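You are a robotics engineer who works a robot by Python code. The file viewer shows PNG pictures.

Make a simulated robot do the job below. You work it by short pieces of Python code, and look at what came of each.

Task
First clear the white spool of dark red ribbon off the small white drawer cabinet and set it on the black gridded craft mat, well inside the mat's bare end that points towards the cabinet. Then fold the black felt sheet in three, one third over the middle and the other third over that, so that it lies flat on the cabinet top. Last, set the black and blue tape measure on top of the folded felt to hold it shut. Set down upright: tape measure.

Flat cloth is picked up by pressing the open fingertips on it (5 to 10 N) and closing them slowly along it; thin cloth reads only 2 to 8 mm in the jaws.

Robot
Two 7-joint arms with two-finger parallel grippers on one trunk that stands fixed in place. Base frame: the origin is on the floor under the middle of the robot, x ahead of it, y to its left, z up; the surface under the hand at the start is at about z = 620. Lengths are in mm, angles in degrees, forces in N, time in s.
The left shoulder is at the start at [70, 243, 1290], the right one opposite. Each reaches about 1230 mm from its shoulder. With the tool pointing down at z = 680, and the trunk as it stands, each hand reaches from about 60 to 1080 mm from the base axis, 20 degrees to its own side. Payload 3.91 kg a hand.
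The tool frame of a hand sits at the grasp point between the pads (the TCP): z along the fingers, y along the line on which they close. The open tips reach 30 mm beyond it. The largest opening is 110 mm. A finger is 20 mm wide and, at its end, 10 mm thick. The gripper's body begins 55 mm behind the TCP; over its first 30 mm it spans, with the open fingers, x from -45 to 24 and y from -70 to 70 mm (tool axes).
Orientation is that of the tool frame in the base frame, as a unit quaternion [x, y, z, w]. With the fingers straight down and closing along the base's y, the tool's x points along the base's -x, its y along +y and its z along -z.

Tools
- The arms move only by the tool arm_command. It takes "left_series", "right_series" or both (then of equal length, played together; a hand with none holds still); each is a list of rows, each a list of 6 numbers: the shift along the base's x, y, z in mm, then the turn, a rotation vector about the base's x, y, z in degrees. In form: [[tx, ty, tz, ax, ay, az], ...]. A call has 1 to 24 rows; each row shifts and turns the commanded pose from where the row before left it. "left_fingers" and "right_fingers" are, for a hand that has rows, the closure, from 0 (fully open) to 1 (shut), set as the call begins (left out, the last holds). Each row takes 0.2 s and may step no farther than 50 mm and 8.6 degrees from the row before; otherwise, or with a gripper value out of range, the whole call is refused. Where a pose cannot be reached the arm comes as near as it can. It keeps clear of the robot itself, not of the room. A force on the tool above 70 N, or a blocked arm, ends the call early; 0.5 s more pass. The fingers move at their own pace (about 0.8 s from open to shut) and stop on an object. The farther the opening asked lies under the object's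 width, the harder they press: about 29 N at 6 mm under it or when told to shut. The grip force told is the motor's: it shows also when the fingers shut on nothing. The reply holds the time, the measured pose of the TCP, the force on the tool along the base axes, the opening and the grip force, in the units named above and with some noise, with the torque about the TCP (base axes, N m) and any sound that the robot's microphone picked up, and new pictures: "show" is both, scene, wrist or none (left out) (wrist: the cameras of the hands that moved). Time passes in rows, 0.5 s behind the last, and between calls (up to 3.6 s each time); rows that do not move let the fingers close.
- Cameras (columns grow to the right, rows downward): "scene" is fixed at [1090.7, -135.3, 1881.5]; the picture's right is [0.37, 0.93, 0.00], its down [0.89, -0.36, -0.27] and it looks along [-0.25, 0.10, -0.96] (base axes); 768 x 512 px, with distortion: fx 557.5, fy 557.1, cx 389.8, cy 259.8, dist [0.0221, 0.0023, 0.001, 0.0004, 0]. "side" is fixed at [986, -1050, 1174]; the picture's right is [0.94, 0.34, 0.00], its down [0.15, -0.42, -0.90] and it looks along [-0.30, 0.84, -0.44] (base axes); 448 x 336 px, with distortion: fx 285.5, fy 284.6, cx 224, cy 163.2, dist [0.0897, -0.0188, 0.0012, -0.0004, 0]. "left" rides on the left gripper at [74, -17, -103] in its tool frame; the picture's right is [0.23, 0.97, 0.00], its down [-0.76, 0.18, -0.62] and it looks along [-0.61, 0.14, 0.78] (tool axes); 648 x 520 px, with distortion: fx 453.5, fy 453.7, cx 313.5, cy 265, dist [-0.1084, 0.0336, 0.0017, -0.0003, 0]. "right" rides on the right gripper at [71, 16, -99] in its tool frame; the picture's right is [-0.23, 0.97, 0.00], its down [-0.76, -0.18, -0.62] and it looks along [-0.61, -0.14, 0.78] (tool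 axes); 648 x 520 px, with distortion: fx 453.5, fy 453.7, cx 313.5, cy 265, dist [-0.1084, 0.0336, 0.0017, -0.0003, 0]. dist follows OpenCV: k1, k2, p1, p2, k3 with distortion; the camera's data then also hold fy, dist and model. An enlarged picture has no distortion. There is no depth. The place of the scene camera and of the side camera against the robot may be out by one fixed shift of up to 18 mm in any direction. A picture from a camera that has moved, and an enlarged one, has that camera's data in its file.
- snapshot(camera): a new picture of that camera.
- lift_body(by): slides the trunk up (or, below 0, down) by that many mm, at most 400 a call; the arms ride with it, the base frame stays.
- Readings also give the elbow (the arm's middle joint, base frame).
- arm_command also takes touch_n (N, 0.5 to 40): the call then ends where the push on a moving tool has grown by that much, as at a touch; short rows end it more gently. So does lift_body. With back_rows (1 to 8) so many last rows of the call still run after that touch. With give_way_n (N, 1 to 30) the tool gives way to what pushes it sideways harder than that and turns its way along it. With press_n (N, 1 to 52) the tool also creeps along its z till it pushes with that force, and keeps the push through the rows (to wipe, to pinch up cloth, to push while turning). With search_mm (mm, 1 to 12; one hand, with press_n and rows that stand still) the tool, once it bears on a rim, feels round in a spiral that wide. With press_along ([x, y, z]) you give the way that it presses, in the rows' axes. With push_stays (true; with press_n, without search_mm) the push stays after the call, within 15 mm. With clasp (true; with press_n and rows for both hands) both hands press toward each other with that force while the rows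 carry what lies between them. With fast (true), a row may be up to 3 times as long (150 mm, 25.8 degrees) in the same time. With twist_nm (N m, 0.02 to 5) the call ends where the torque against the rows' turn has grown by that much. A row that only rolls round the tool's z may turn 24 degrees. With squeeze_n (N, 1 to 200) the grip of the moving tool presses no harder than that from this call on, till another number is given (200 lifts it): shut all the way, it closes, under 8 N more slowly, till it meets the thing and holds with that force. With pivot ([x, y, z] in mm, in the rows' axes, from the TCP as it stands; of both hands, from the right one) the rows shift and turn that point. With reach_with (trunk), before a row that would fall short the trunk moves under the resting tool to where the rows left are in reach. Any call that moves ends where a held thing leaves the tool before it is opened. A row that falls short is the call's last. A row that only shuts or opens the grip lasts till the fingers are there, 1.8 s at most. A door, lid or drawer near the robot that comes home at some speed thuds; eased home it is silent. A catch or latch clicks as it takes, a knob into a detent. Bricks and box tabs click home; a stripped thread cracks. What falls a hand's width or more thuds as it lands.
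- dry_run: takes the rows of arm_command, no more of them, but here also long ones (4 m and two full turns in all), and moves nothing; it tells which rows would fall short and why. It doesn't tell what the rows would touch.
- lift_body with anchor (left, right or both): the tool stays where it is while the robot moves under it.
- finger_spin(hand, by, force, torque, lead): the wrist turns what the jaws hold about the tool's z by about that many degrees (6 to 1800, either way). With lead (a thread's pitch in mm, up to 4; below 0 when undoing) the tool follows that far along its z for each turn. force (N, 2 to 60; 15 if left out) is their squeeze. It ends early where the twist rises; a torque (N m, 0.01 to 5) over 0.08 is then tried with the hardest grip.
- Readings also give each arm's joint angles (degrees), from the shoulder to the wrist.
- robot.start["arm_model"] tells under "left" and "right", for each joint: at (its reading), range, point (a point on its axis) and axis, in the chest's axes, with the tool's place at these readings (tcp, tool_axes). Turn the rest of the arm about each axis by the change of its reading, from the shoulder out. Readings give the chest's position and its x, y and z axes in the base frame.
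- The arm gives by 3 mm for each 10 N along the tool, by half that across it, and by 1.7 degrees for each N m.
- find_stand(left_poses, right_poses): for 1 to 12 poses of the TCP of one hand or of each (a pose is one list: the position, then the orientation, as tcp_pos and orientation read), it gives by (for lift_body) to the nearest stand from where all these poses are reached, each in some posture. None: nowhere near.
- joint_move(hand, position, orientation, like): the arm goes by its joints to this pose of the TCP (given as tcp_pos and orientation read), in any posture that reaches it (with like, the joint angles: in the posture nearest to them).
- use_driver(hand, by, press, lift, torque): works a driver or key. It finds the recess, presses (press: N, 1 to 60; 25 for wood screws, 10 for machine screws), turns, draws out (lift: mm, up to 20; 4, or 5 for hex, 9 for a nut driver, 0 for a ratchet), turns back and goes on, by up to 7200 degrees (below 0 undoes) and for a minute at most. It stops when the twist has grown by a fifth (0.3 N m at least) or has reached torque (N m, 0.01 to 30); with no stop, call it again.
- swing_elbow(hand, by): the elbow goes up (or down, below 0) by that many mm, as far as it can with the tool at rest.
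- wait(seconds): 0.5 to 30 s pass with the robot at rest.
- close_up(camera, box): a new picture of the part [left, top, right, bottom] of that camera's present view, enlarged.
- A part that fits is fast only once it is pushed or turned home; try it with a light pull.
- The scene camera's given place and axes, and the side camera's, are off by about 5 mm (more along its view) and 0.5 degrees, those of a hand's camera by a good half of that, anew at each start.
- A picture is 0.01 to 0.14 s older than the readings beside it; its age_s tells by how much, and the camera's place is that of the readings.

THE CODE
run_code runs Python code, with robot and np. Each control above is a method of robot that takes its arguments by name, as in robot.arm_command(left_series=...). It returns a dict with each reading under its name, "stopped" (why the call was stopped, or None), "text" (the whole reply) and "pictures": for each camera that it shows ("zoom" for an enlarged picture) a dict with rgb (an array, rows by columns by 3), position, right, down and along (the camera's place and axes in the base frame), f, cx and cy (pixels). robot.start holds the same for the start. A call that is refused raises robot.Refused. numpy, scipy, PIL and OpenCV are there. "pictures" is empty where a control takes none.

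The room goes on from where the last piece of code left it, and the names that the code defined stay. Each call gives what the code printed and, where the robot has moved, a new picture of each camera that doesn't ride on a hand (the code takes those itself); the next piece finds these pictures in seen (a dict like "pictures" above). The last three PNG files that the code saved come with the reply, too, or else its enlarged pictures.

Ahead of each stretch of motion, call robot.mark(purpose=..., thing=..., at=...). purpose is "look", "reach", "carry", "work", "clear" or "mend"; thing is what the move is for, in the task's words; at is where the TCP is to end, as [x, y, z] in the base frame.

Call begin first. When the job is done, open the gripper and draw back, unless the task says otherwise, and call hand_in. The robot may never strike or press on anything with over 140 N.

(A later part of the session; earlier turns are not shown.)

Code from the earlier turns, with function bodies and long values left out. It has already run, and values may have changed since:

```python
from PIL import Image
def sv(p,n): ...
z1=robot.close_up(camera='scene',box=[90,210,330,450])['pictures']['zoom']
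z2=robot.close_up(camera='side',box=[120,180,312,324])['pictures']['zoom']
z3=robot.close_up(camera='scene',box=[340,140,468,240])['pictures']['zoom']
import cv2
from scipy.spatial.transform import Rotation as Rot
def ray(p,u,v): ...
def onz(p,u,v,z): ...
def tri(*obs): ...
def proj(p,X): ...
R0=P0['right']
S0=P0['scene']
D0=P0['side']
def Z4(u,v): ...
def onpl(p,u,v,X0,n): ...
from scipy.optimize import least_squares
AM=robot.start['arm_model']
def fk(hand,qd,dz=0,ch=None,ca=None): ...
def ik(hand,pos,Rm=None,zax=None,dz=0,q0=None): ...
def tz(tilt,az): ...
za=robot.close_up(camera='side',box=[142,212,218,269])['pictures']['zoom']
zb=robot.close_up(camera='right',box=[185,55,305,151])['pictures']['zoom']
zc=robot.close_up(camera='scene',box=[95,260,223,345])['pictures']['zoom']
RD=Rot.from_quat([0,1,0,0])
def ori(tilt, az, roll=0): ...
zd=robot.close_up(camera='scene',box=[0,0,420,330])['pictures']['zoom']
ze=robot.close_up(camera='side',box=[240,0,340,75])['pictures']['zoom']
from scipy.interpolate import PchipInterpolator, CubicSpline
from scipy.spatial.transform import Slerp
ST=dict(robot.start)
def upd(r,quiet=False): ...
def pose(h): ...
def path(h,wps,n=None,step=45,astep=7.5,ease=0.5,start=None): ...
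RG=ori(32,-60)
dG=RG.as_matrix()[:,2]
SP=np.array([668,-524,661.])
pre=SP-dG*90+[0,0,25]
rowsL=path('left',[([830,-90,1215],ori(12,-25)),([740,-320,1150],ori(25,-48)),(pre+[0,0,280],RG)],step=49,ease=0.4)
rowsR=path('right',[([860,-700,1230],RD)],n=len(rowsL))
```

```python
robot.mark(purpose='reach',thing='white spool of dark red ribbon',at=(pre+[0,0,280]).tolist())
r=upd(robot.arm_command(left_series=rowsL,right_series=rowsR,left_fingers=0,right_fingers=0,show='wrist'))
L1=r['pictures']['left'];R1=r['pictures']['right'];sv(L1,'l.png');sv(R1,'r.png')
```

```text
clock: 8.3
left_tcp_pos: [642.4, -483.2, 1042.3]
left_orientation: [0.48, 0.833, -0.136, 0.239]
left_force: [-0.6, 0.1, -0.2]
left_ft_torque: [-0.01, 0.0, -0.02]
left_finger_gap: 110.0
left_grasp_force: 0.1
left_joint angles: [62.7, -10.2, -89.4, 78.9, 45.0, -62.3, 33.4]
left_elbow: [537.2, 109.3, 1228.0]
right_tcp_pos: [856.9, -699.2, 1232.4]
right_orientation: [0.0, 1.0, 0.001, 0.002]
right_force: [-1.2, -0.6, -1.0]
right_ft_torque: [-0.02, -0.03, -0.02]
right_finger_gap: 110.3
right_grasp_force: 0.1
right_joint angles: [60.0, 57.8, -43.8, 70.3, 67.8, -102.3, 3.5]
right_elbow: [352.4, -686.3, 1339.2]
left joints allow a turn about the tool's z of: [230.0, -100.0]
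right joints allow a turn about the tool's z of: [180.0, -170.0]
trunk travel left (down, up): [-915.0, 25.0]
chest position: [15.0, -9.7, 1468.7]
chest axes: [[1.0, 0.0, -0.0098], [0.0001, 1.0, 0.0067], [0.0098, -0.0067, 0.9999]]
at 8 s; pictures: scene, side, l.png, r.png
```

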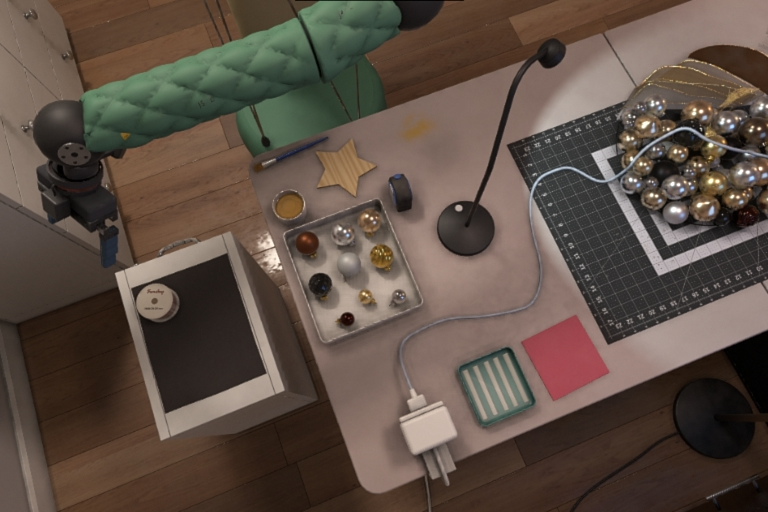

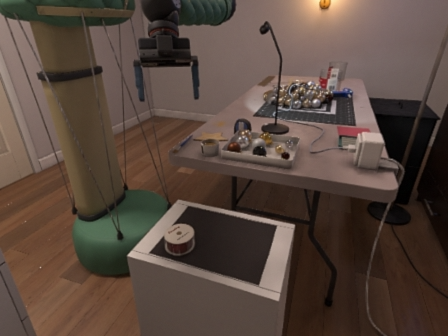

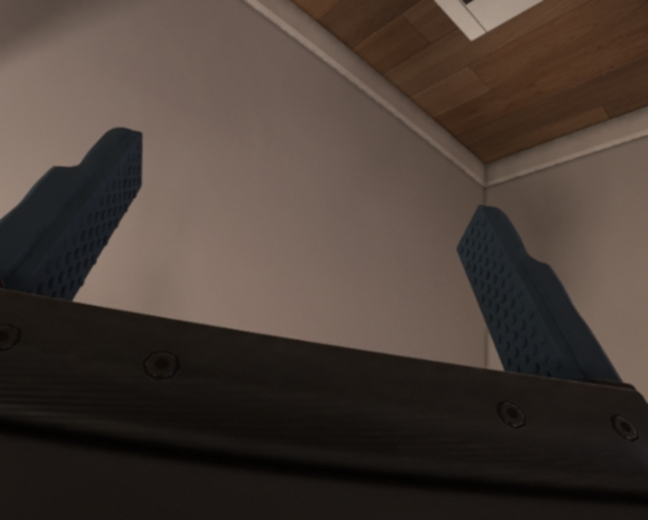

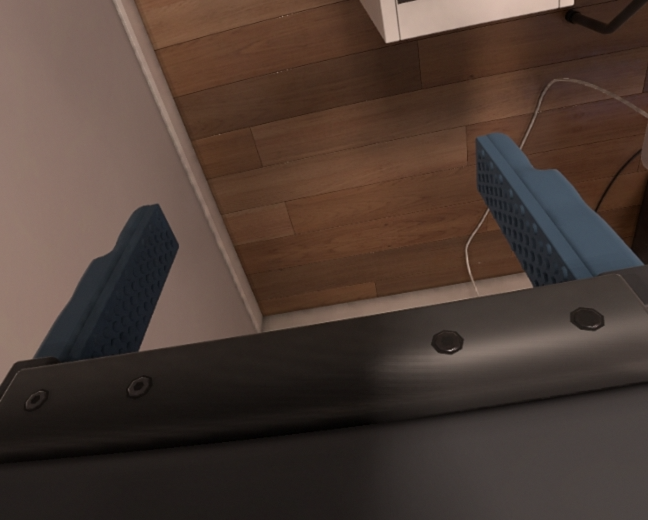

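```python
robot.mark(purpose='reach',thing='white spool of dark red ribbon',at=pre.tolist())
r=upd(robot.lift_body(by=-280))
L2=robot.snapshot(camera='left')['pictures']['left'];sv(L2,'l.png')
print(proj(L2,[[668,-524,670],[606,-577,630],[558,-601,629],[951,-604,629],[901,-580,630]]))
```

```text
clock: 12.3
left_tcp_pos: [642.0, -482.7, 764.0]
left_orientation: [0.48, 0.833, -0.136, 0.239]
left_force: [0.2, -0.6, -0.6]
left_ft_torque: [-0.01, -0.01, -0.02]
left_finger_gap: 110.0
left_grasp_force: 0.0
left_joint angles: [63.2, -10.4, -89.6, 78.6, 45.4, -62.0, 33.4]
left_elbow: [541.2, 108.1, 950.9]
right_tcp_pos: [857.1, -698.5, 953.7]
right_orientation: [0.0, 1.0, 0.001, 0.002]
right_force: [0.1, -0.2, 0.1]
right_ft_torque: [-0.02, 0.01, 0.04]
right_finger_gap: 110.3
right_grasp_force: 0.0
right_joint angles: [60.5, 57.6, -44.0, 69.7, 67.7, -102.3, 3.2]
right_elbow: [357.3, -683.8, 1056.8]
trunk travel left (down, up): [-635.0, 305.0]
chest position: [10.5, -7.5, 1189.0]
chest axes: [[1.0, 0.0001, -0.0097], [0.0, 1.0, 0.0065], [0.0097, -0.0065, 0.9999]]
[[326.3  98.4]
 [174.9  22.4]
 [ 67.9  -6.3]
 [483.1 252.8]
 [479.1 230. ]]
at 12 s; pictures: scene, side, l.png
```

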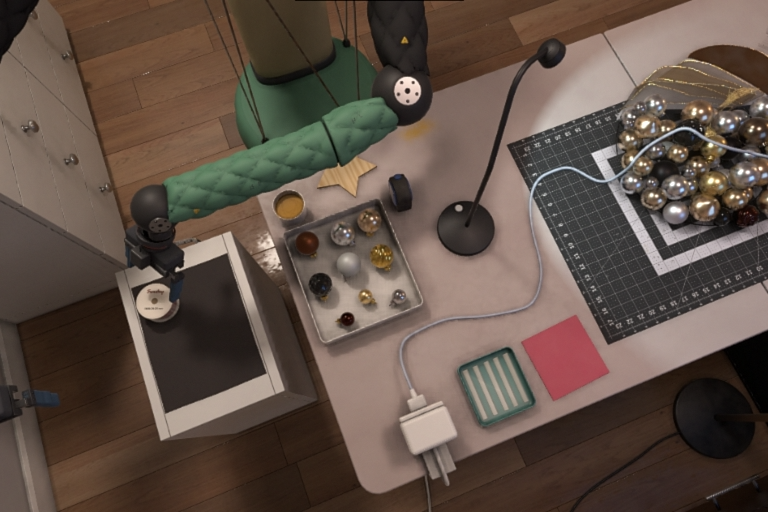

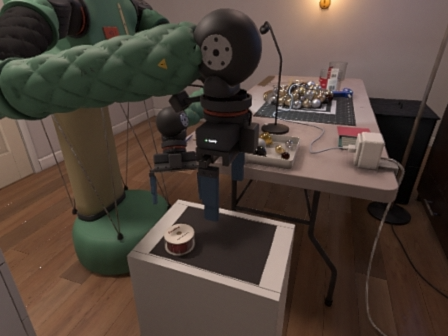

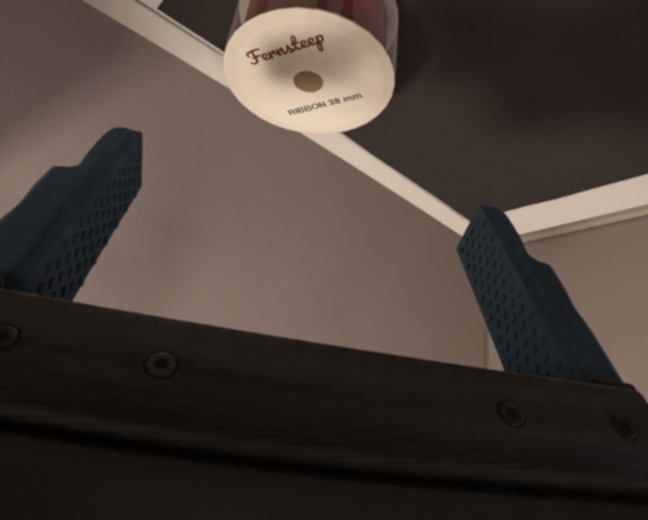

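```python
print('hands',tri((L2,308,81),(R0,238.5,107)))
print('all',tri((L2,308,81),(z1,264.5,194),(z2,137,126)))
for z in (660,664,670): print(z,onz(L2,308,81,z),onz(R0,238.5,107,z),onz(L2,223,62,z),onz(L2,395,80,z))
print('felt nr',tri((L2,158,8),(R0,188,60)))
zs=robot.close_up(camera='side',box=[135,150,235,225])['pictures']['zoom']; Image.fromarray(zs['rgb']).resize((896,666),Image.LANCZOS).save('za.png')
def tips(h):
    p,R=pose(h);g=ST[h+'_finger_gap']/2
    return [p+R.apply([x,s*y,30]) for s in(1,-1) for x in(-10,10) for y in (g,g+10)]
def overlay(p,pts,name,sc=2):
    im=cv2.resize(np.ascontiguousarray(p['rgb']),None,fx=sc,fy=sc,interpolation=cv2.INTER_CUBIC)
    for u,v in proj(p,pts):
        if abs(u)<5000 and abs(v)<5000: cv2.circle(im,(int(round((u+.5)*sc-.5)),int(round((v+.5)*sc-.5))),2,(255,255,0),-1)
    Image.fromarray(im).save(name)
overlay(zs,tips('left')+tips('right'),'za.png')
zt=robot.close_up(camera='scene',box=[0,250,240,410])['pictures']['zoom']; overlay(zt,tips('left')+tips('right'),'zb.png',1.5)
overlay(L2,tips('left'),'l.png',1.5)
```

```text
hands (array([ 665.2, -528.7,  661.1]), [4.7, 4.7])
all (array([ 664.2, -524.8,  665.5]), [6.2, 2.5, 5.2])
660 [ 661.2 -531.   660. ] [ 670. -527.  660.] [ 626.4 -551.2  660. ] [ 687.2 -499.8  660. ]
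664 [ 658.7 -527.3  664. ] [ 668.8 -526.1  664. ] [ 624.8 -547.   664. ] [ 684. -497.  664.]
670 [ 655.  -521.8  670. ] [ 667.  -524.6  670. ] [ 622.4 -540.7  670. ] [ 679.2 -492.7  670. ]
felt nr (array([ 601. , -576.4,  629.6]), [5.1, 5.1])
at 12 s; pictures: za.png, zb.png, l.png
```

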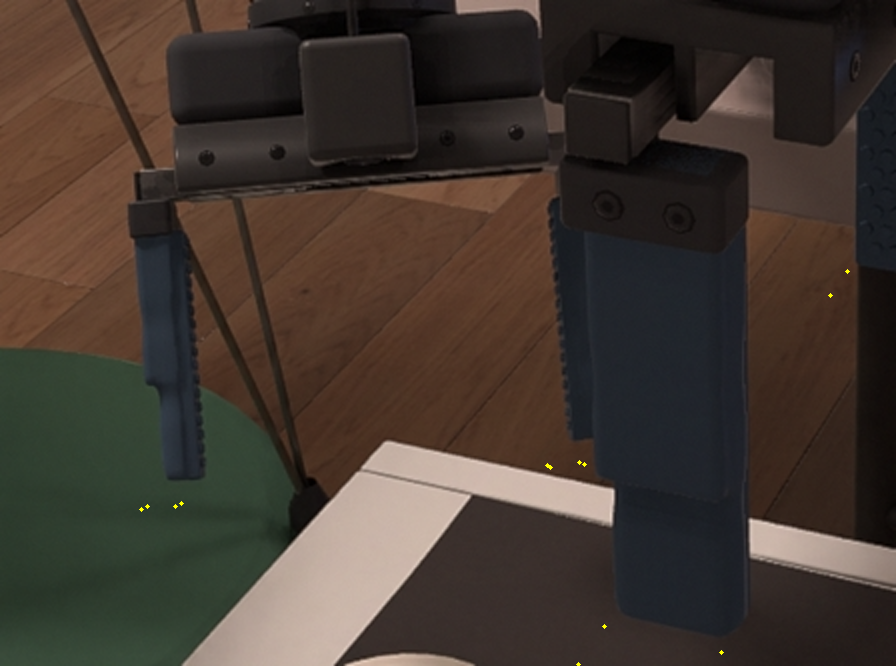

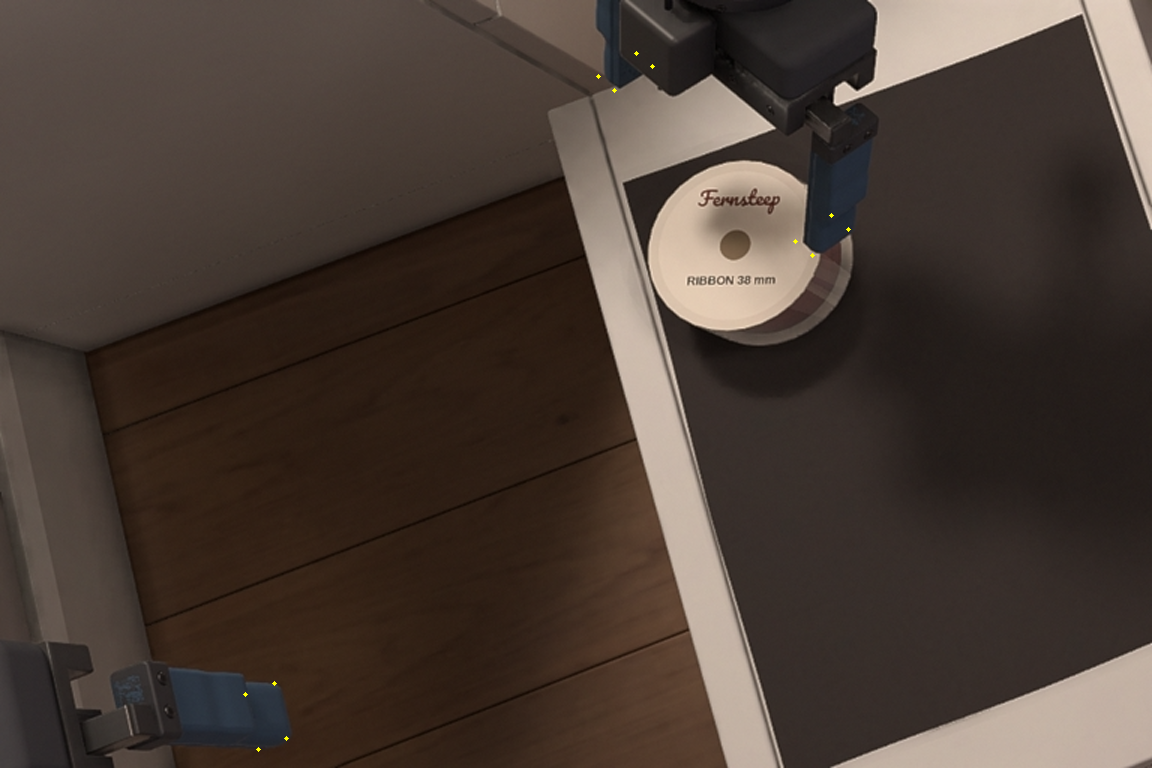

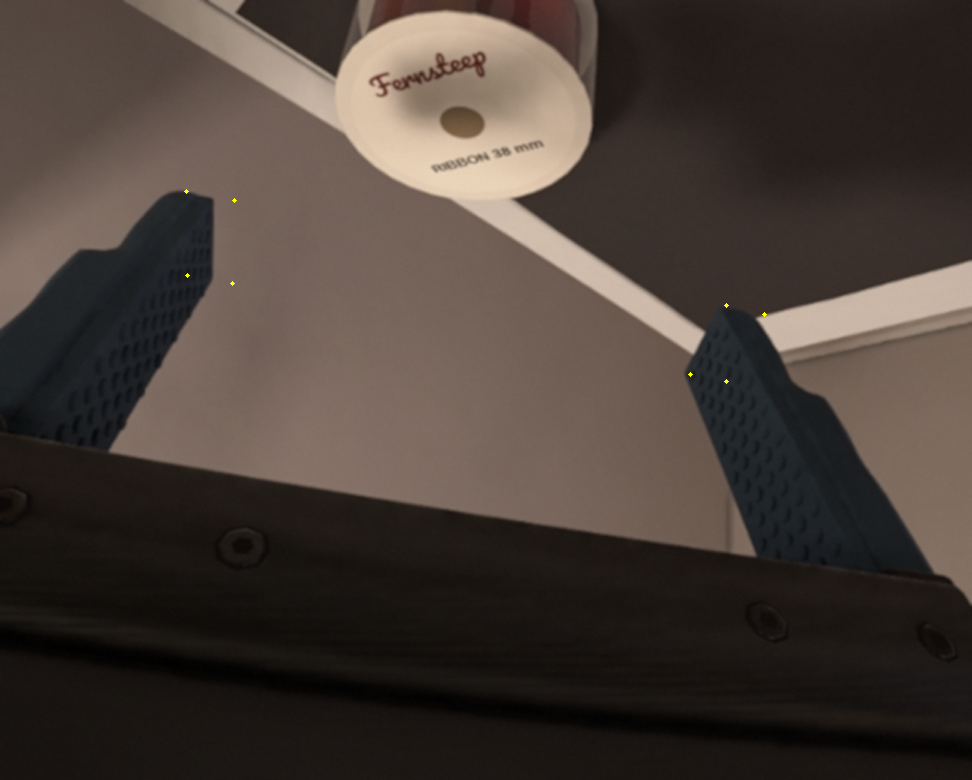

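```python
G=np.array([659,-521.5,659.])
rows=path('left',[(G-dG*50,RG),(G,RG)],step=25,ease=0.7)
print(len(rows),robot.dry_run(left_series=rows)['text'])
robot.mark(purpose='reach',thing='white spool of dark red ribbon',at=G.tolist())
r=upd(robot.arm_command(left_series=rows,left_fingers=0,show='wrist'))
L3=r['pictures']['left'];overlay(L3,[[662,-527,662]],'l.png',1.5)
zs=robot.close_up(camera='side',box=[135,200,235,275])['pictures']['zoom'];Image.fromarray(zs['rgb']).resize((896,666),Image.LANCZOS).save('za.png')
print(ST['left_elbow'])
```

```text
8 every row is in reach
clock: 14.3
left_tcp_pos: [658.7, -522.4, 658.0]
left_orientation: [0.479, 0.833, -0.14, 0.238]
left_force: [0.6, 0.0, -0.4]
left_ft_torque: [-0.01, -0.04, 0.01]
left_finger_gap: 110.0
left_grasp_force: 0.0
left_joint angles: [57.3, -16.5, -92.2, 62.2, 44.2, -52.3, 27.5]
left_elbow: [497.6, 56.6, 919.0]
right_tcp_pos: [856.1, -697.9, 952.0]
right_orientation: [0.0, 1.0, 0.002, 0.002]
right_force: [0.0, 0.0, 0.0]
right_ft_torque: [-0.04, -0.01, 0.0]
right_finger_gap: 110.3
right_grasp_force: 0.0
right_joint angles: [60.4, 57.5, -44.1, 69.7, 67.6, -102.2, 3.2]
right_elbow: [357.3, -683.8, 1056.8]
left joints allow a turn about the tool's z of: [210.0, -60.0]
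trunk travel left (down, up): [-635.0, 305.0]
chest position: [11.8, -8.5, 1188.4]
chest axes: [[1.0, 0.0001, -0.0095], [-0.0001, 1.0, 0.0071], [0.0095, -0.0071, 0.9999]]
[497.6, 56.6, 919.0]
at 14 s; pictures: scene, side, l.png, za.png
```

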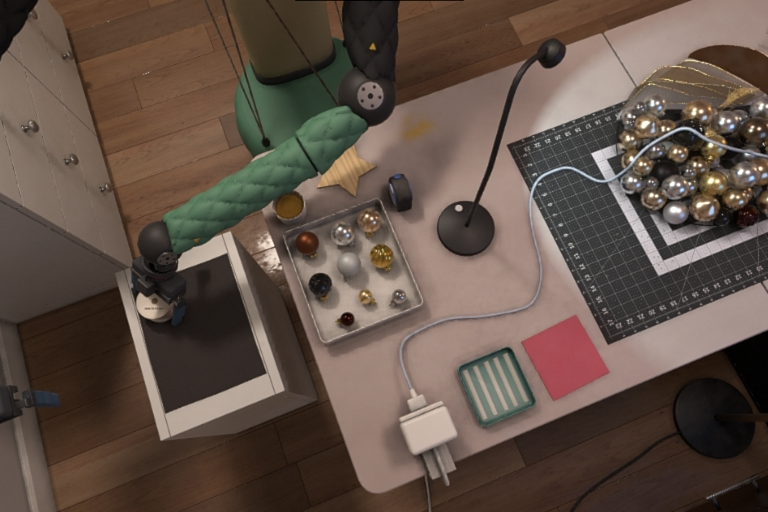

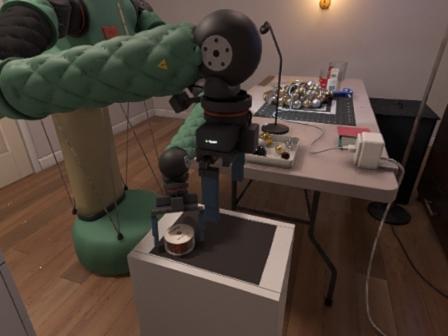

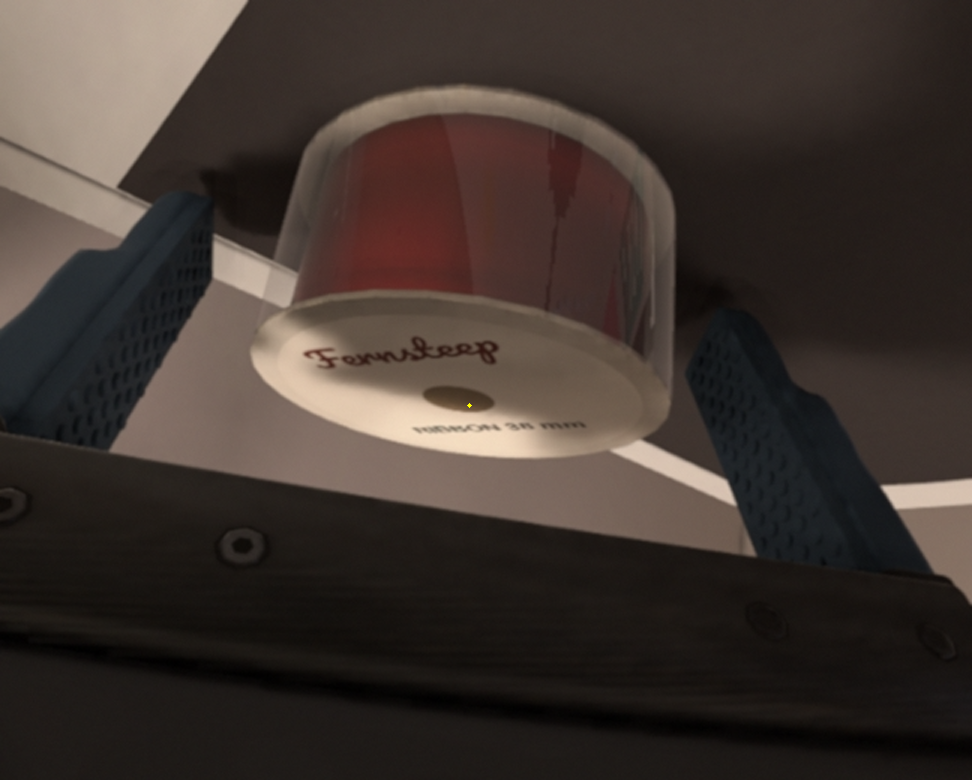

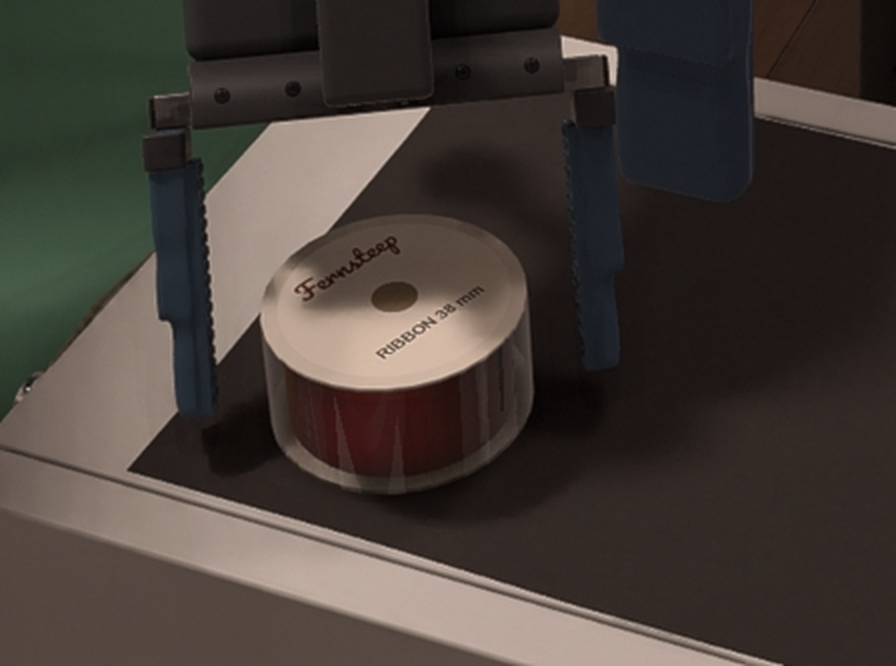

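```python
r=upd(robot.arm_command(left_series=[[0]*6],left_fingers=1,squeeze_n=18))
SH=np.array([-7,-2,-8.])
LP=np.array([[789,161,770],[787,160,1039],[754,187,1099],[721,212,1157],[703,239,1168],[690,270,1160],[683,295,1141]])+SH
LAMP=np.vstack([np.linspace(LP[i],LP[i+1],12) for i in range(len(LP)-1)]); LR=np.full(len(LAMP),6.);LR[-1]=28
def segd(a,b,X):
    t=np.clip((X-a)@(b-a)/((b-a)@(b-a)),0,1);return np.linalg.norm(X-a-np.outer(t,b-a),axis=1)
def clear(h,q,ch,ca):
    P,R=fk(h,q,ch=ch,ca=ca)
    cam=P[7]+R@np.array([80,0,-110])
    return [round(float((segd(a,b,LAMP)-LR-rr).min())) for a,b,rr in ((P[2],P[3],65),(P[3],P[4],60),(P[4],P[5],55),(P[5],P[7],75),(P[6],cam,30))],P[3]
def sim(h,rows,q0=None,ch=None,pr=True):
    q=np.array(ST[h+'_joint angles']) if q0 is None else np.array(q0)
    ch=np.array(ST['chest position']) if ch is None else ch;ca=np.array(ST['chest axes']).T
    P,R=fk(h,q,ch=ch,ca=ca);p=P[-1].copy();R=Rot.from_matrix(R);rg=np.array(AM[h]['range'])
    for i,row in enumerate(rows):
        p=p+row[:3];R=Rot.from_rotvec(np.radians(row[3:]))*R;qq=np.clip(q,rg[:,0]+1,rg[:,1]-1)
        def f(x):
            P,Rm=fk(h,x,ch=ch,ca=ca);return np.r_[P[-1]-p,(Rot.from_matrix(Rm)*R.inv()).as_rotvec()*300,0.05*(x-qq)]
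        s=least_squares(f,qq,bounds=(rg[:,0],rg[:,1]));q=s.x
        c,e=clear(h,q,ch,ca)
        if pr: print(i,p.round(0),'elbow',e.round(0),c,q.round(0),round(np.linalg.norm(s.fun[:6])))
    return q
print('check',sim('left',rowsL,[74.0,34.3,-71.8,88.7,76.1,-98.3,51.3],np.array([13.2,-2.9,1467.6]),False))
wp=[([652,-510,740],RG),([610,-330,880],ori(32,-52)),([560,-50,900],ori(32,-38)),([560,250,900],ori(32,-20)),([700,420,900],ori(32,-12)),([935,410,850],ori(32,-10))]
rows=path('left',wp,step=49,ease=0.3);print(len(rows));sim('left',rows)
```

```text
clock: 16.2
left_tcp_pos: [659.1, -522.8, 658.1]
left_orientation: [0.481, 0.832, -0.139, 0.237]
left_force: [-0.3, -0.3, -1.0]
left_mean force: [0.04, 0.02, -0.11]
left_ft_torque: [-0.01, -0.02, 0.0]
left_finger_gap: 79.0
left_grasp_force: 16.5
left_joint angles: [57.3, -16.6, -92.1, 62.0, 44.4, -52.3, 26.9]
left_elbow: [497.7, 52.6, 917.0]
right_tcp_pos: [856.2, -697.8, 951.9]
right_orientation: [0.0, 1.0, 0.002, 0.002]
right_force: [0.6, -0.2, -0.3]
right_mean force: [-0.03, -0.2, 0.03]
right_ft_torque: [0.03, 0.0, -0.04]
right_finger_gap: 110.3
right_grasp_force: 0.1
right_joint angles: [60.4, 57.5, -44.1, 69.7, 67.6, -102.2, 3.2]
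right_elbow: [357.3, -683.8, 1056.8]
left joints allow a turn about the tool's z of: [210.0, -60.0]
trunk travel left (down, up): [-635.0, 305.0]
chest position: [11.9, -8.4, 1188.4]
chest axes: [[1.0, 0.0001, -0.0096], [0.0, 1.0, 0.007], [0.0096, -0.007, 0.9999]]
check [ 63.3 -10.7 -89.8  78.2  45.6 -61.7  33.7]
38
0 [ 651. -520.  692.] elbow [506.  55. 924.] [223, 228, 279, 537, 566] [ 59. -16. -91.  65.  45. -55.  28.] 0
1 [ 649. -516.  718.] elbow [515.  63. 933.] [212, 217, 270, 533, 562] [ 60. -15. -90.  68.  45. -57.  29.] 0
2 [ 647. -510.  741.] elbow [523.  72. 941.] [201, 206, 262, 529, 558] [ 61. -14. -90.  71.  45. -59.  30.] 0
3 [ 643. -502.  762.] elbow [530.  81. 948.] [192, 197, 253, 523, 552] [ 62. -13. -89.  74.  45. -61.  32.] 0
4 [ 639. -488.  785.] elbow [538.  96. 955.] [180, 185, 241, 513, 542] [ 63. -11. -88.  78.  45. -63.  34.] 0
5 [ 634. -469.  807.] elbow [546. 116. 961.] [167, 172, 224, 497, 528] [ 64.  -9. -87.  82.  45. -66.  36.] 0
6 [ 628. -444.  830.] elbow [555. 140. 967.] [156, 160, 206, 477, 509] [ 65.  -6. -87.  87.  45. -69.  39.] 0
7 [ 622. -415.  851.] elbow [562. 168. 972.] [140, 145, 187, 454, 487] [ 66.  -3. -86.  93.  45. -71.  41.] 0
8 [ 615. -382.  869.] elbow [567. 198. 977.] [120, 125, 169, 429, 464] [ 66.  -0. -85.  98.  45. -74.  43.] 0
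9 [ 608. -348.  882.] elbow [570. 229. 979.] [105, 110, 155, 405, 440] [ 67.   3. -84. 103.  45. -76.  45.] 0
10 [ 601. -315.  889.] elbow [569. 259. 979.] [98, 103, 148, 382, 420] [ 67.   6. -84. 107.  45. -77.  47.] 0
11 [ 593. -279.  893.] elbow [566. 291. 978.] [98, 102, 143, 360, 400] [ 66.  10. -83. 112.  44. -79.  49.] 0
12 [ 583. -239.  897.] elbow [560. 327. 977.] [105, 102, 135, 338, 380] [ 66.  13. -83. 116.  44. -81.  52.] 0
13 [ 573. -197.  901.] elbow [551. 365. 976.] [120, 103, 120, 315, 362] [ 65.  18. -82. 121.  43. -82.  54.] 0
14 [ 564. -153.  904.] elbow [539. 407. 977.] [144, 105, 112, 292, 339] [ 65.  22. -82. 126.  43. -83.  55.] 0
15 [ 558. -107.  906.] elbow [522. 450. 980.] [175, 109, 114, 266, 316] [ 64.  27. -81. 130.  43. -84.  57.] 0
16 [554. -61. 907.] elbow [501. 495. 986.] [213, 122, 123, 235, 292] [ 64.  32. -81. 133.  42. -83.  57.] 0
17 [554. -15. 907.] elbow [474. 540. 993.] [254, 146, 133, 205, 270] [ 63.  38. -80. 136.  43. -83.  58.] 0
18 [554.  33. 907.] elbow [ 442.  585. 1005.] [297, 179, 143, 178, 250] [ 62.  44. -79. 138.  43. -81.  58.] 0
19 [554.  82. 907.] elbow [ 405.  628. 1020.] [341, 219, 151, 159, 220] [ 62.  50. -78. 140.  43. -79.  58.] 0
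20 [554. 130. 907.] elbow [ 364.  666. 1038.] [383, 262, 155, 148, 196] [ 61.  56. -77. 141.  44. -76.  57.] 0
21 [554. 176. 907.] elbow [ 321.  699. 1058.] [418, 305, 153, 132, 178] [ 60.  62. -76. 142.  45. -73.  56.] 0
22 [554. 219. 907.] elbow [ 281.  724. 1079.] [448, 344, 147, 122, 167] [ 60.  68. -76. 142.  45. -70.  56.] 0
23 [554. 258. 907.] elbow [ 243.  742. 1100.] [470, 379, 145, 118, 163] [ 59.  73. -75. 142.  46. -67.  55.] 0
24 [565. 299. 907.] elbow [ 210.  756. 1120.] [487, 409, 138, 111, 156] [ 59.  77. -75. 140.  49. -63.  52.] 0
25 [588. 341. 907.] elbow [ 188.  763. 1134.] [497, 428, 128, 102, 147] [ 59.  80. -75. 136.  52. -60.  48.] 0
26 [618. 378. 907.] elbow [ 181.  765. 1140.] [500, 436, 120, 96, 141] [ 60.  81. -74. 132.  55. -57.  43.] 0
27 [650. 405. 907.] elbow [ 186.  764. 1140.] [498, 434, 113, 91, 138] [ 61.  80. -74. 127.  58. -56.  40.] 0
28 [680. 420. 907.] elbow [ 200.  760. 1134.] [492, 423, 105, 85, 135] [ 61.  79. -73. 123.  59. -56.  39.] 0
29 [707. 421. 906.] elbow [ 220.  754. 1126.] [483, 406, 94, 74, 128] [ 62.  76. -73. 120.  60. -57.  38.] 0
30 [734. 421. 904.] elbow [ 241.  746. 1117.] [472, 389, 86, 66, 126] [ 63.  74. -73. 116.  60. -58.  37.] 0
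31 [761. 421. 899.] elbow [ 261.  737. 1108.] [461, 371, 82, 62, 128] [ 63.  71. -73. 113.  61. -58.  35.] 0
32 [789. 420. 894.] elbow [ 282.  728. 1100.] [448, 354, 84, 64, 135] [ 64.  69. -73. 109.  61. -58.  34.] 0
33 [817. 420. 887.] elbow [ 303.  717. 1092.] [434, 336, 90, 70, 146] [ 64.  66. -73. 105.  61. -58.  33.] 0
34 [844. 418. 880.] elbow [ 323.  704. 1084.] [419, 319, 101, 81, 161] [ 65.  63. -73. 101.  61. -57.  31.] 0
35 [872. 416. 872.] elbow [ 344.  691. 1077.] [402, 301, 115, 95, 178] [ 65.  61. -74.  97.  62. -57.  30.] 0
36 [900. 414. 865.] elbow [ 365.  676. 1070.] [384, 283, 129, 112, 197] [ 65.  58. -74.  93.  62. -56.  28.] 0
37 [929. 411. 857.] elbow [ 386.  659. 1063.] [364, 265, 142, 131, 218] [ 66.  55. -74.  88.  63. -56.  26.] 0
at 16 s; pictures: scene, side
```

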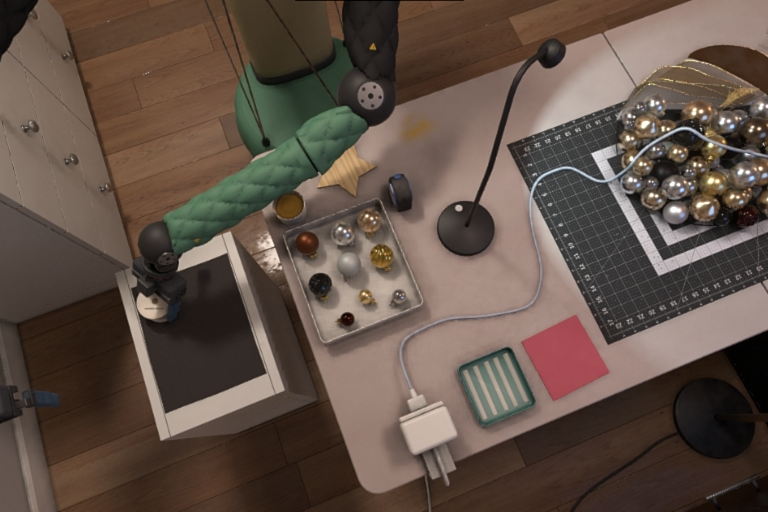

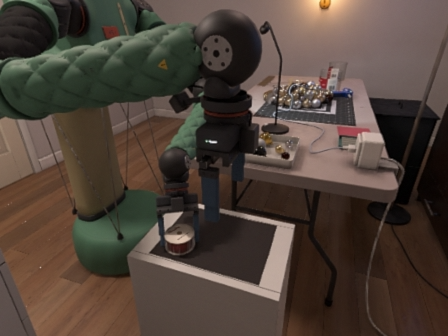

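```python
RP=ori(32,-22); dP=RP.as_matrix()[:,2]; hP=np.array([dP[0],dP[1],0])/np.linalg.norm(dP[:2])
TG=np.array([915,410,0.])-hP*6
wp=[([655,-515,725],RG),([620,-350,855],ori(32,-53)),([585,-50,870],ori(32,-40)),([585,240,870],ori(32,-28)),([700,405,868],RP),([TG[0],TG[1],820],RP)]
rowsC=path('left',wp,step=49,ease=0.3);print(len(rowsC));q=sim('left',rowsC)
print(robot.dry_run(left_series=rowsC[:24])['text'])
robot.mark(purpose='carry',thing='white spool of dark red ribbon',at=[TG[0],TG[1],775])
k=20
r=upd(robot.arm_command(left_series=rowsC[:k],show='wrist'));sv(r['pictures']['left'],'l.png')
```

```text
36
0 [ 652. -520.  692.] elbow [506.  54. 924.] [223, 228, 279, 537, 566] [ 59. -16. -91.  65.  45. -54.  28.] 0
1 [ 650. -517.  717.] elbow [514.  62. 933.] [213, 218, 271, 534, 563] [ 60. -15. -90.  68.  45. -57.  29.] 0
2 [ 648. -512.  739.] elbow [521.  69. 941.] [203, 208, 264, 530, 559] [ 61. -14. -90.  70.  45. -59.  30.] 0
3 [ 645. -501.  761.] elbow [529.  82. 947.] [192, 197, 253, 522, 552] [ 62. -13. -89.  74.  45. -61.  32.] 0
4 [ 640. -484.  783.] elbow [539. 101. 953.] [178, 183, 237, 508, 538] [ 63. -11. -88.  78.  45. -63.  35.] 0
5 [ 635. -460.  806.] elbow [548. 124. 959.] [164, 169, 218, 489, 520] [ 64.  -8. -87.  83.  45. -66.  37.] 0
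6 [ 629. -432.  828.] elbow [556. 152. 964.] [154, 157, 198, 467, 499] [ 65.  -5. -87.  89.  45. -69.  39.] 0
7 [ 623. -400.  846.] elbow [562. 182. 969.] [136, 141, 178, 441, 474] [ 65.  -2. -86.  94.  45. -71.  41.] 0
8 [ 617. -366.  858.] elbow [565. 214. 971.] [119, 124, 162, 415, 450] [ 66.   1. -85.  99.  44. -73.  43.] 0
9 [ 611. -334.  863.] elbow [565. 244. 970.] [110, 115, 151, 391, 427] [ 66.   5. -85. 103.  44. -75.  45.] 0
10 [ 606. -298.  867.] elbow [563. 277. 968.] [107, 112, 145, 367, 405] [ 65.   8. -85. 108.  43. -76.  47.] 0
11 [ 599. -259.  870.] elbow [558. 313. 967.] [111, 112, 147, 341, 381] [ 65.  12. -84. 112.  43. -77.  49.] 0
12 [ 593. -217.  872.] elbow [551. 353. 967.] [123, 113, 134, 315, 358] [ 65.  16. -84. 116.  42. -78.  51.] 0
13 [ 587. -173.  874.] elbow [539. 395. 968.] [144, 113, 122, 289, 335] [ 64.  21. -83. 121.  42. -79.  52.] 0
14 [ 582. -127.  876.] elbow [523. 439. 971.] [173, 115, 120, 263, 308] [ 64.  26. -83. 125.  42. -79.  53.] 0
15 [579. -80. 876.] elbow [503. 484. 977.] [208, 124, 125, 231, 283] [ 63.  31. -82. 128.  42. -79.  53.] 0
16 [579. -33. 877.] elbow [479. 528. 985.] [247, 143, 131, 198, 261] [ 62.  36. -82. 131.  42. -78.  53.] 0
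17 [579.  14. 877.] elbow [449. 572. 996.] [288, 172, 136, 168, 241] [ 62.  42. -81. 133.  42. -76.  53.] 0
18 [579.  62. 877.] elbow [ 415.  614. 1010.] [329, 207, 141, 143, 225] [ 61.  48. -80. 135.  43. -74.  52.] 0
19 [579. 110. 877.] elbow [ 378.  652. 1028.] [369, 247, 142, 127, 199] [ 61.  54. -80. 137.  44. -71.  50.] 0
20 [579. 156. 877.] elbow [ 339.  685. 1047.] [404, 286, 138, 121, 178] [ 60.  60. -79. 137.  45. -68.  49.] 0
21 [579. 199. 877.] elbow [ 301.  712. 1067.] [434, 325, 131, 111, 164] [ 60.  65. -79. 138.  46. -65.  47.] 0
22 [579. 239. 877.] elbow [ 265.  732. 1086.] [457, 359, 128, 108, 158] [ 59.  70. -78. 137.  47. -62.  46.] 0
23 [586. 281. 877.] elbow [ 232.  747. 1105.] [476, 389, 125, 105, 153] [ 59.  74. -78. 136.  50. -58.  43.] 0
24 [605. 324. 876.] elbow [ 209.  756. 1121.] [487, 411, 121, 100, 149] [ 60.  77. -78. 133.  53. -55.  38.] 0
25 [631. 362. 876.] elbow [ 199.  760. 1129.] [492, 423, 119, 98, 148] [ 60.  79. -78. 129.  57. -52.  33.] 0
26 [659. 390. 875.] elbow [ 200.  760. 1130.] [492, 424, 118, 98, 150] [ 61.  78. -77. 124.  61. -51.  30.] 0
27 [686. 405. 875.] elbow [ 211.  756. 1126.] [487, 416, 115, 95, 150] [ 62.  77. -77. 121.  62. -51.  28.] 0
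28 [710. 408. 874.] elbow [ 228.  750. 1119.] [479, 402, 108, 88, 148] [ 62.  75. -77. 117.  63. -51.  26.] 0
29 [736. 409. 870.] elbow [ 246.  743. 1112.] [469, 387, 105, 85, 149] [ 63.  73. -77. 114.  64. -51.  25.] 0
30 [763. 411. 865.] elbow [ 265.  735. 1104.] [458, 372, 106, 86, 154] [ 63.  71. -77. 110.  65. -51.  23.] 0
31 [790. 412. 858.] elbow [ 285.  726. 1096.] [446, 356, 112, 92, 164] [ 64.  68. -77. 107.  66. -51.  21.] 0
32 [818. 413. 851.] elbow [ 305.  715. 1088.] [432, 340, 121, 101, 177] [ 64.  66. -77. 103.  67. -51.  19.] 0
33 [846. 413. 843.] elbow [ 325.  703. 1080.] [417, 324, 134, 114, 193] [ 64.  63. -77.  98.  68. -51.  16.] 0
34 [874. 414. 835.] elbow [ 345.  689. 1073.] [401, 307, 150, 131, 212] [ 65.  60. -77.  94.  69. -50.  14.] 0
35 [903. 414. 827.] elbow [ 367.  673. 1065.] [382, 291, 164, 150, 232] [ 65.  57. -77.  89.  71. -50.  12.] 0
every row is in reach
clock: 20.7
left_tcp_pos: [584.0, 109.9, 872.4]
left_orientation: [0.277, 0.92, -0.081, 0.264]
left_force: [0.4, 0.5, 0.3]
left_ft_torque: [-0.03, -0.01, 0.02]
left_finger_gap: 78.9
left_grasp_force: 16.9
left_joint angles: [62.0, 53.8, -81.0, 136.8, 43.8, -70.8, 51.3]
left_elbow: [378.6, 654.1, 1030.1]
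right_tcp_pos: [857.6, -698.9, 950.6]
right_orientation: [0.0, 1.0, 0.002, 0.002]
right_force: [0.3, 0.4, -1.3]
right_ft_torque: [0.01, 0.0, 0.02]
right_finger_gap: 110.3
right_grasp_force: 0.0
right_joint angles: [60.4, 57.4, -44.1, 68.6, 67.7, -101.8, 2.4]
right_elbow: [358.6, -684.6, 1060.1]
left joints allow a turn about the tool's z of: [270.0, -190.0]
trunk travel left (down, up): [-635.0, 305.0]
chest position: [11.4, -3.3, 1188.9]
chest axes: [[1.0, 0.0002, -0.009], [-0.0002, 1.0, 0.0023], [0.009, -0.0023, 1.0]]
at 21 s; pictures: scene, side, l.png
```

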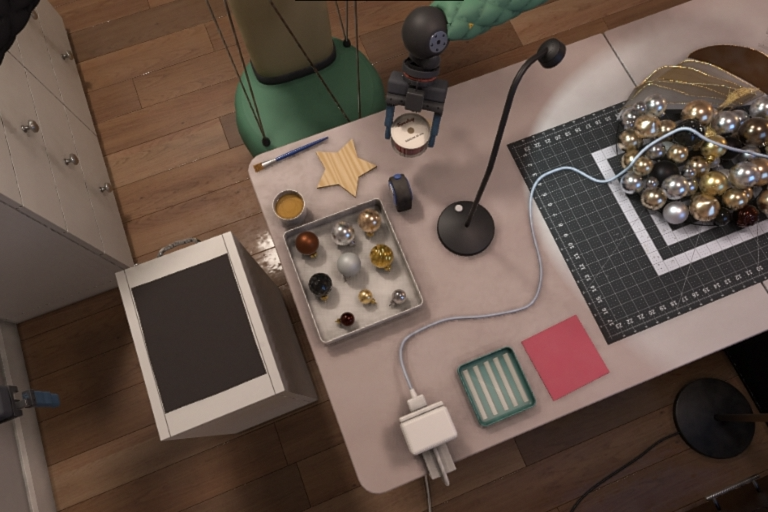

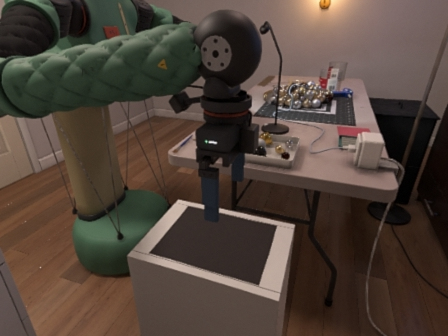

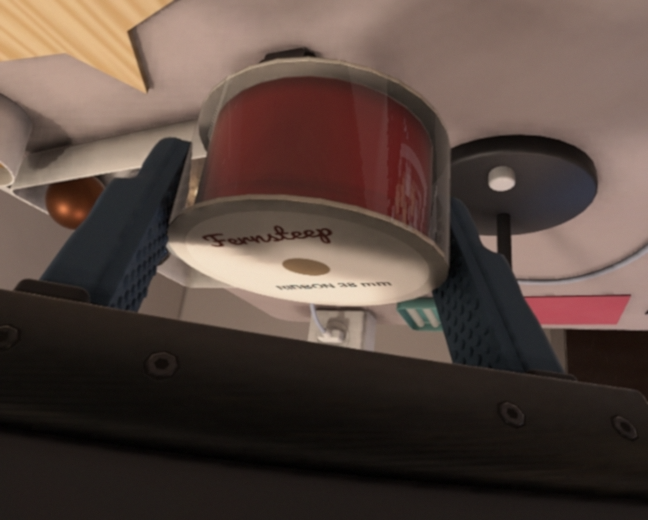

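```python
L4=r['pictures']['left']
print('lamp button',tri((L4,501,177),(z3,663,349)), 'star',onz(L4,148,92,741))
wp=[([590,250,870],ori(32,-28)),([700,405,868],RP),([TG[0]-40,TG[1]+3,842],RP),([TG[0],TG[1],792],RP)]
rows=path('left',wp,step=49,ease=0.4);print(len(rows));q=sim('left',rows,pr=False)
print(robot.dry_run(left_series=rows)['text'])
r=upd(robot.arm_command(left_series=rows,show='wrist'));sv(r['pictures']['left'],'l.png')
```

```text
lamp button (array([745.1, 161.5, 755.3]), [2.1, 2.1]) star [629.7 -36.9 741. ]
19
every row is in reach
clock: 25.5
left_tcp_pos: [908.4, 412.2, 788.8]
left_orientation: [0.184, 0.943, -0.049, 0.272]
left_force: [-0.3, -0.1, -0.3]
left_ft_torque: [-0.05, -0.03, 0.05]
left_finger_gap: 78.9
left_grasp_force: 16.0
left_joint angles: [64.7, 56.7, -78.4, 88.5, 68.8, -48.1, 13.0]
left_elbow: [368.7, 674.9, 1053.9]
right_tcp_pos: [857.0, -699.3, 953.2]
right_orientation: [0.0, 1.0, 0.002, 0.002]
right_force: [0.6, 0.3, -0.5]
right_ft_torque: [0.0, 0.03, -0.02]
right_finger_gap: 110.3
right_grasp_force: 0.0
right_joint angles: [60.5, 57.5, -43.9, 68.9, 67.8, -102.1, 2.4]
right_elbow: [356.9, -685.0, 1056.8]
left joints allow a turn about the tool's z of: [190.0, -170.0]
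trunk travel left (down, up): [-635.0, 305.0]
chest position: [11.4, -0.8, 1186.4]
chest axes: [[1.0, -0.0001, -0.0097], [0.0001, 1.0, 0.0009], [0.0097, -0.0009, 1.0]]
at 26 s; pictures: scene, side, l.png
```

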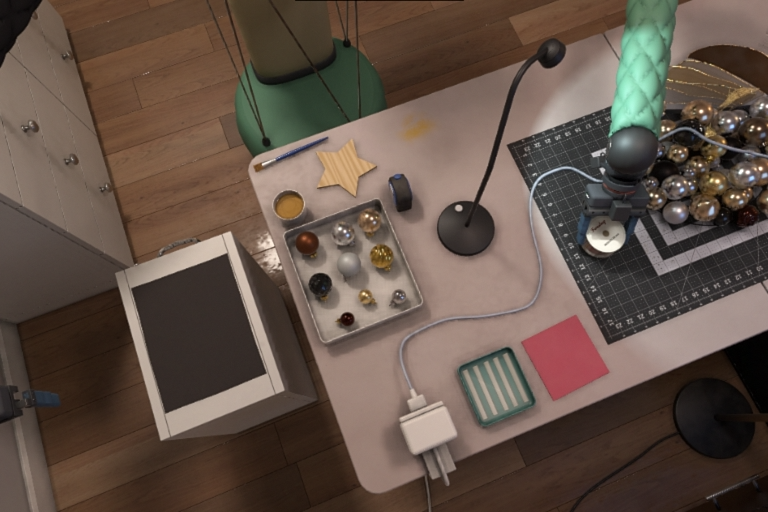

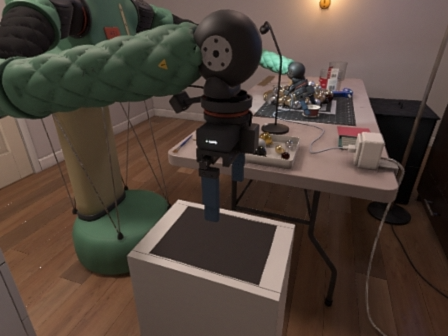

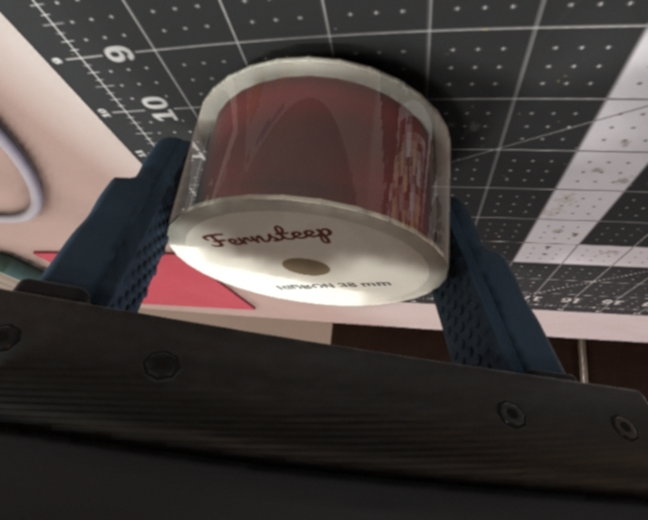

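```python
r=upd(robot.arm_command(left_series=[[0,0,-4,0,0,0]]*2+[[0,0,-2.5,0,0,0]]*8,touch_n=3,show='wrist'));sv(r['pictures']['left'],'l.png')
```

```text
clock: 27.1
left_tcp_pos: [911.5, 412.3, 778.0]
left_orientation: [0.183, 0.944, -0.049, 0.272]
left_force: [0.6, -0.2, 1.5]
left_ft_torque: [-0.02, 0.0, 0.02]
left_finger_gap: 78.9
left_grasp_force: 16.8
left_joint angles: [64.0, 56.2, -78.3, 87.5, 68.7, -47.4, 12.5]
left_elbow: [372.7, 669.5, 1047.0]
right_tcp_pos: [856.9, -699.3, 953.4]
right_orientation: [0.0, 1.0, 0.002, 0.002]
right_force: [0.5, 0.8, 0.4]
right_ft_torque: [0.02, 0.0, -0.03]
right_finger_gap: 110.3
right_grasp_force: 0.1
right_joint angles: [60.5, 57.5, -43.9, 68.8, 67.7, -102.1, 2.4]
right_elbow: [356.9, -685.0, 1056.8]
left joints allow a turn about the tool's z of: [190.0, -170.0]
trunk travel left (down, up): [-632.0, 308.0]
chest position: [11.2, -0.8, 1186.3]
chest axes: [[1.0, 0.0, -0.0095], [0.0, 1.0, 0.0009], [0.0095, -0.0009, 1.0]]
stopped in row 5 (left hand): the force on the tool changed by as much as was asked; the commanded pose now lies on the row's line, as far along as the tool got
at 27 s; pictures: scene, side, l.png
```

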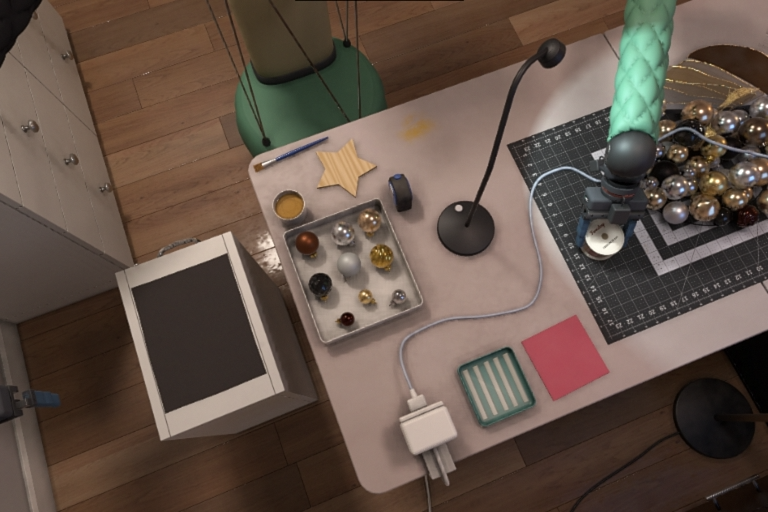

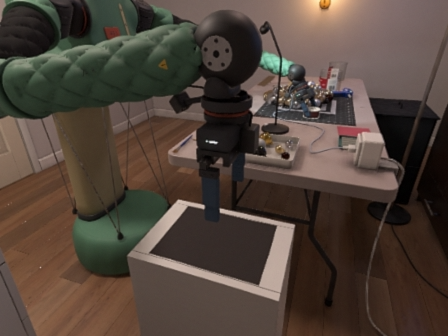

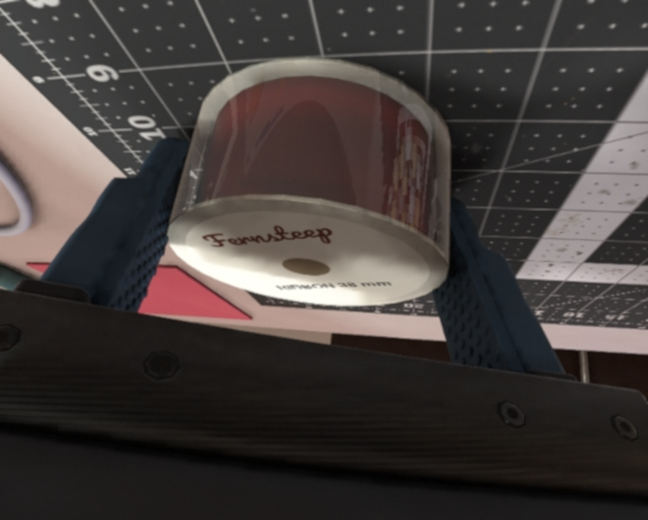

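```python
RF=Rot.from_euler('z',-90,degrees=True)*RD
def rt(t): return Rot.from_euler('y',-t,degrees=True)*RF   # t>0: fingers point to +x
print(RF.as_matrix().round(2), rt(30).as_matrix()[:,2])
for nm,wp in {'far':[([868,-466,700],RF),([868,-466,652],RF),([800,-466,705],rt(25)),([735,-466,660],rt(50))],
 'near':[([640,-466,700],RF),([640,-466,652],RF),([700,-466,705],rt(-20)),([780,-466,665],rt(-45))]}.items():
    rows=path('right',wp,step=49,astep=8.5,ease=0)
    print(nm,len(rows),robot.dry_run(right_series=rows[:24])['text']); print(sim('right',rows,pr=False))
zf=robot.close_up(camera='scene',box=[90,225,330,445])['pictures']['zoom']; sv(zf,'z1.png')
def felt_corners(p,z,thr=95):
    g=cv2.cvtColor(np.ascontiguousarray(p['rgb']),cv2.COLOR_RGB2GRAY); m=(g<thr).astype(np.uint8)
    m=cv2.morphologyEx(m,cv2.MORPH_OPEN,np.ones((5,5),np.uint8))
    u,v=proj(p,[[755,-465,z]])[0].astype(int); n,lab=cv2.connectedComponents(m)
    c=max(cv2.findContours((lab==lab[v,u]).astype(np.uint8),0,1)[0],key=len)
    return np.array([onz(p,*q[0].astype(float),z) for q in cv2.approxPolyDP(c,4,True)])
print(felt_corners(zf,630)+SH)
```

```text
[[-0.  1.  0.]
 [ 1.  0.  0.]
 [ 0.  0. -1.]] [ 0.5  0.  -0.9]
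far 18 every row is in reach
[  3.1  51.7 -21.7 106.5  19.2 -44.4 129.6]
near 20 every row is in reach
[  59.6   41.   -77.4   58.4   87.7 -115.   108. ]
[[ 601.7 -352.8  622. ]
 [ 597.9 -579.2  622. ]
 [ 893.7 -583.2  622. ]
 [ 896.5 -356.5  622. ]]
at 27 s; pictures: scene, side, z1.png
```

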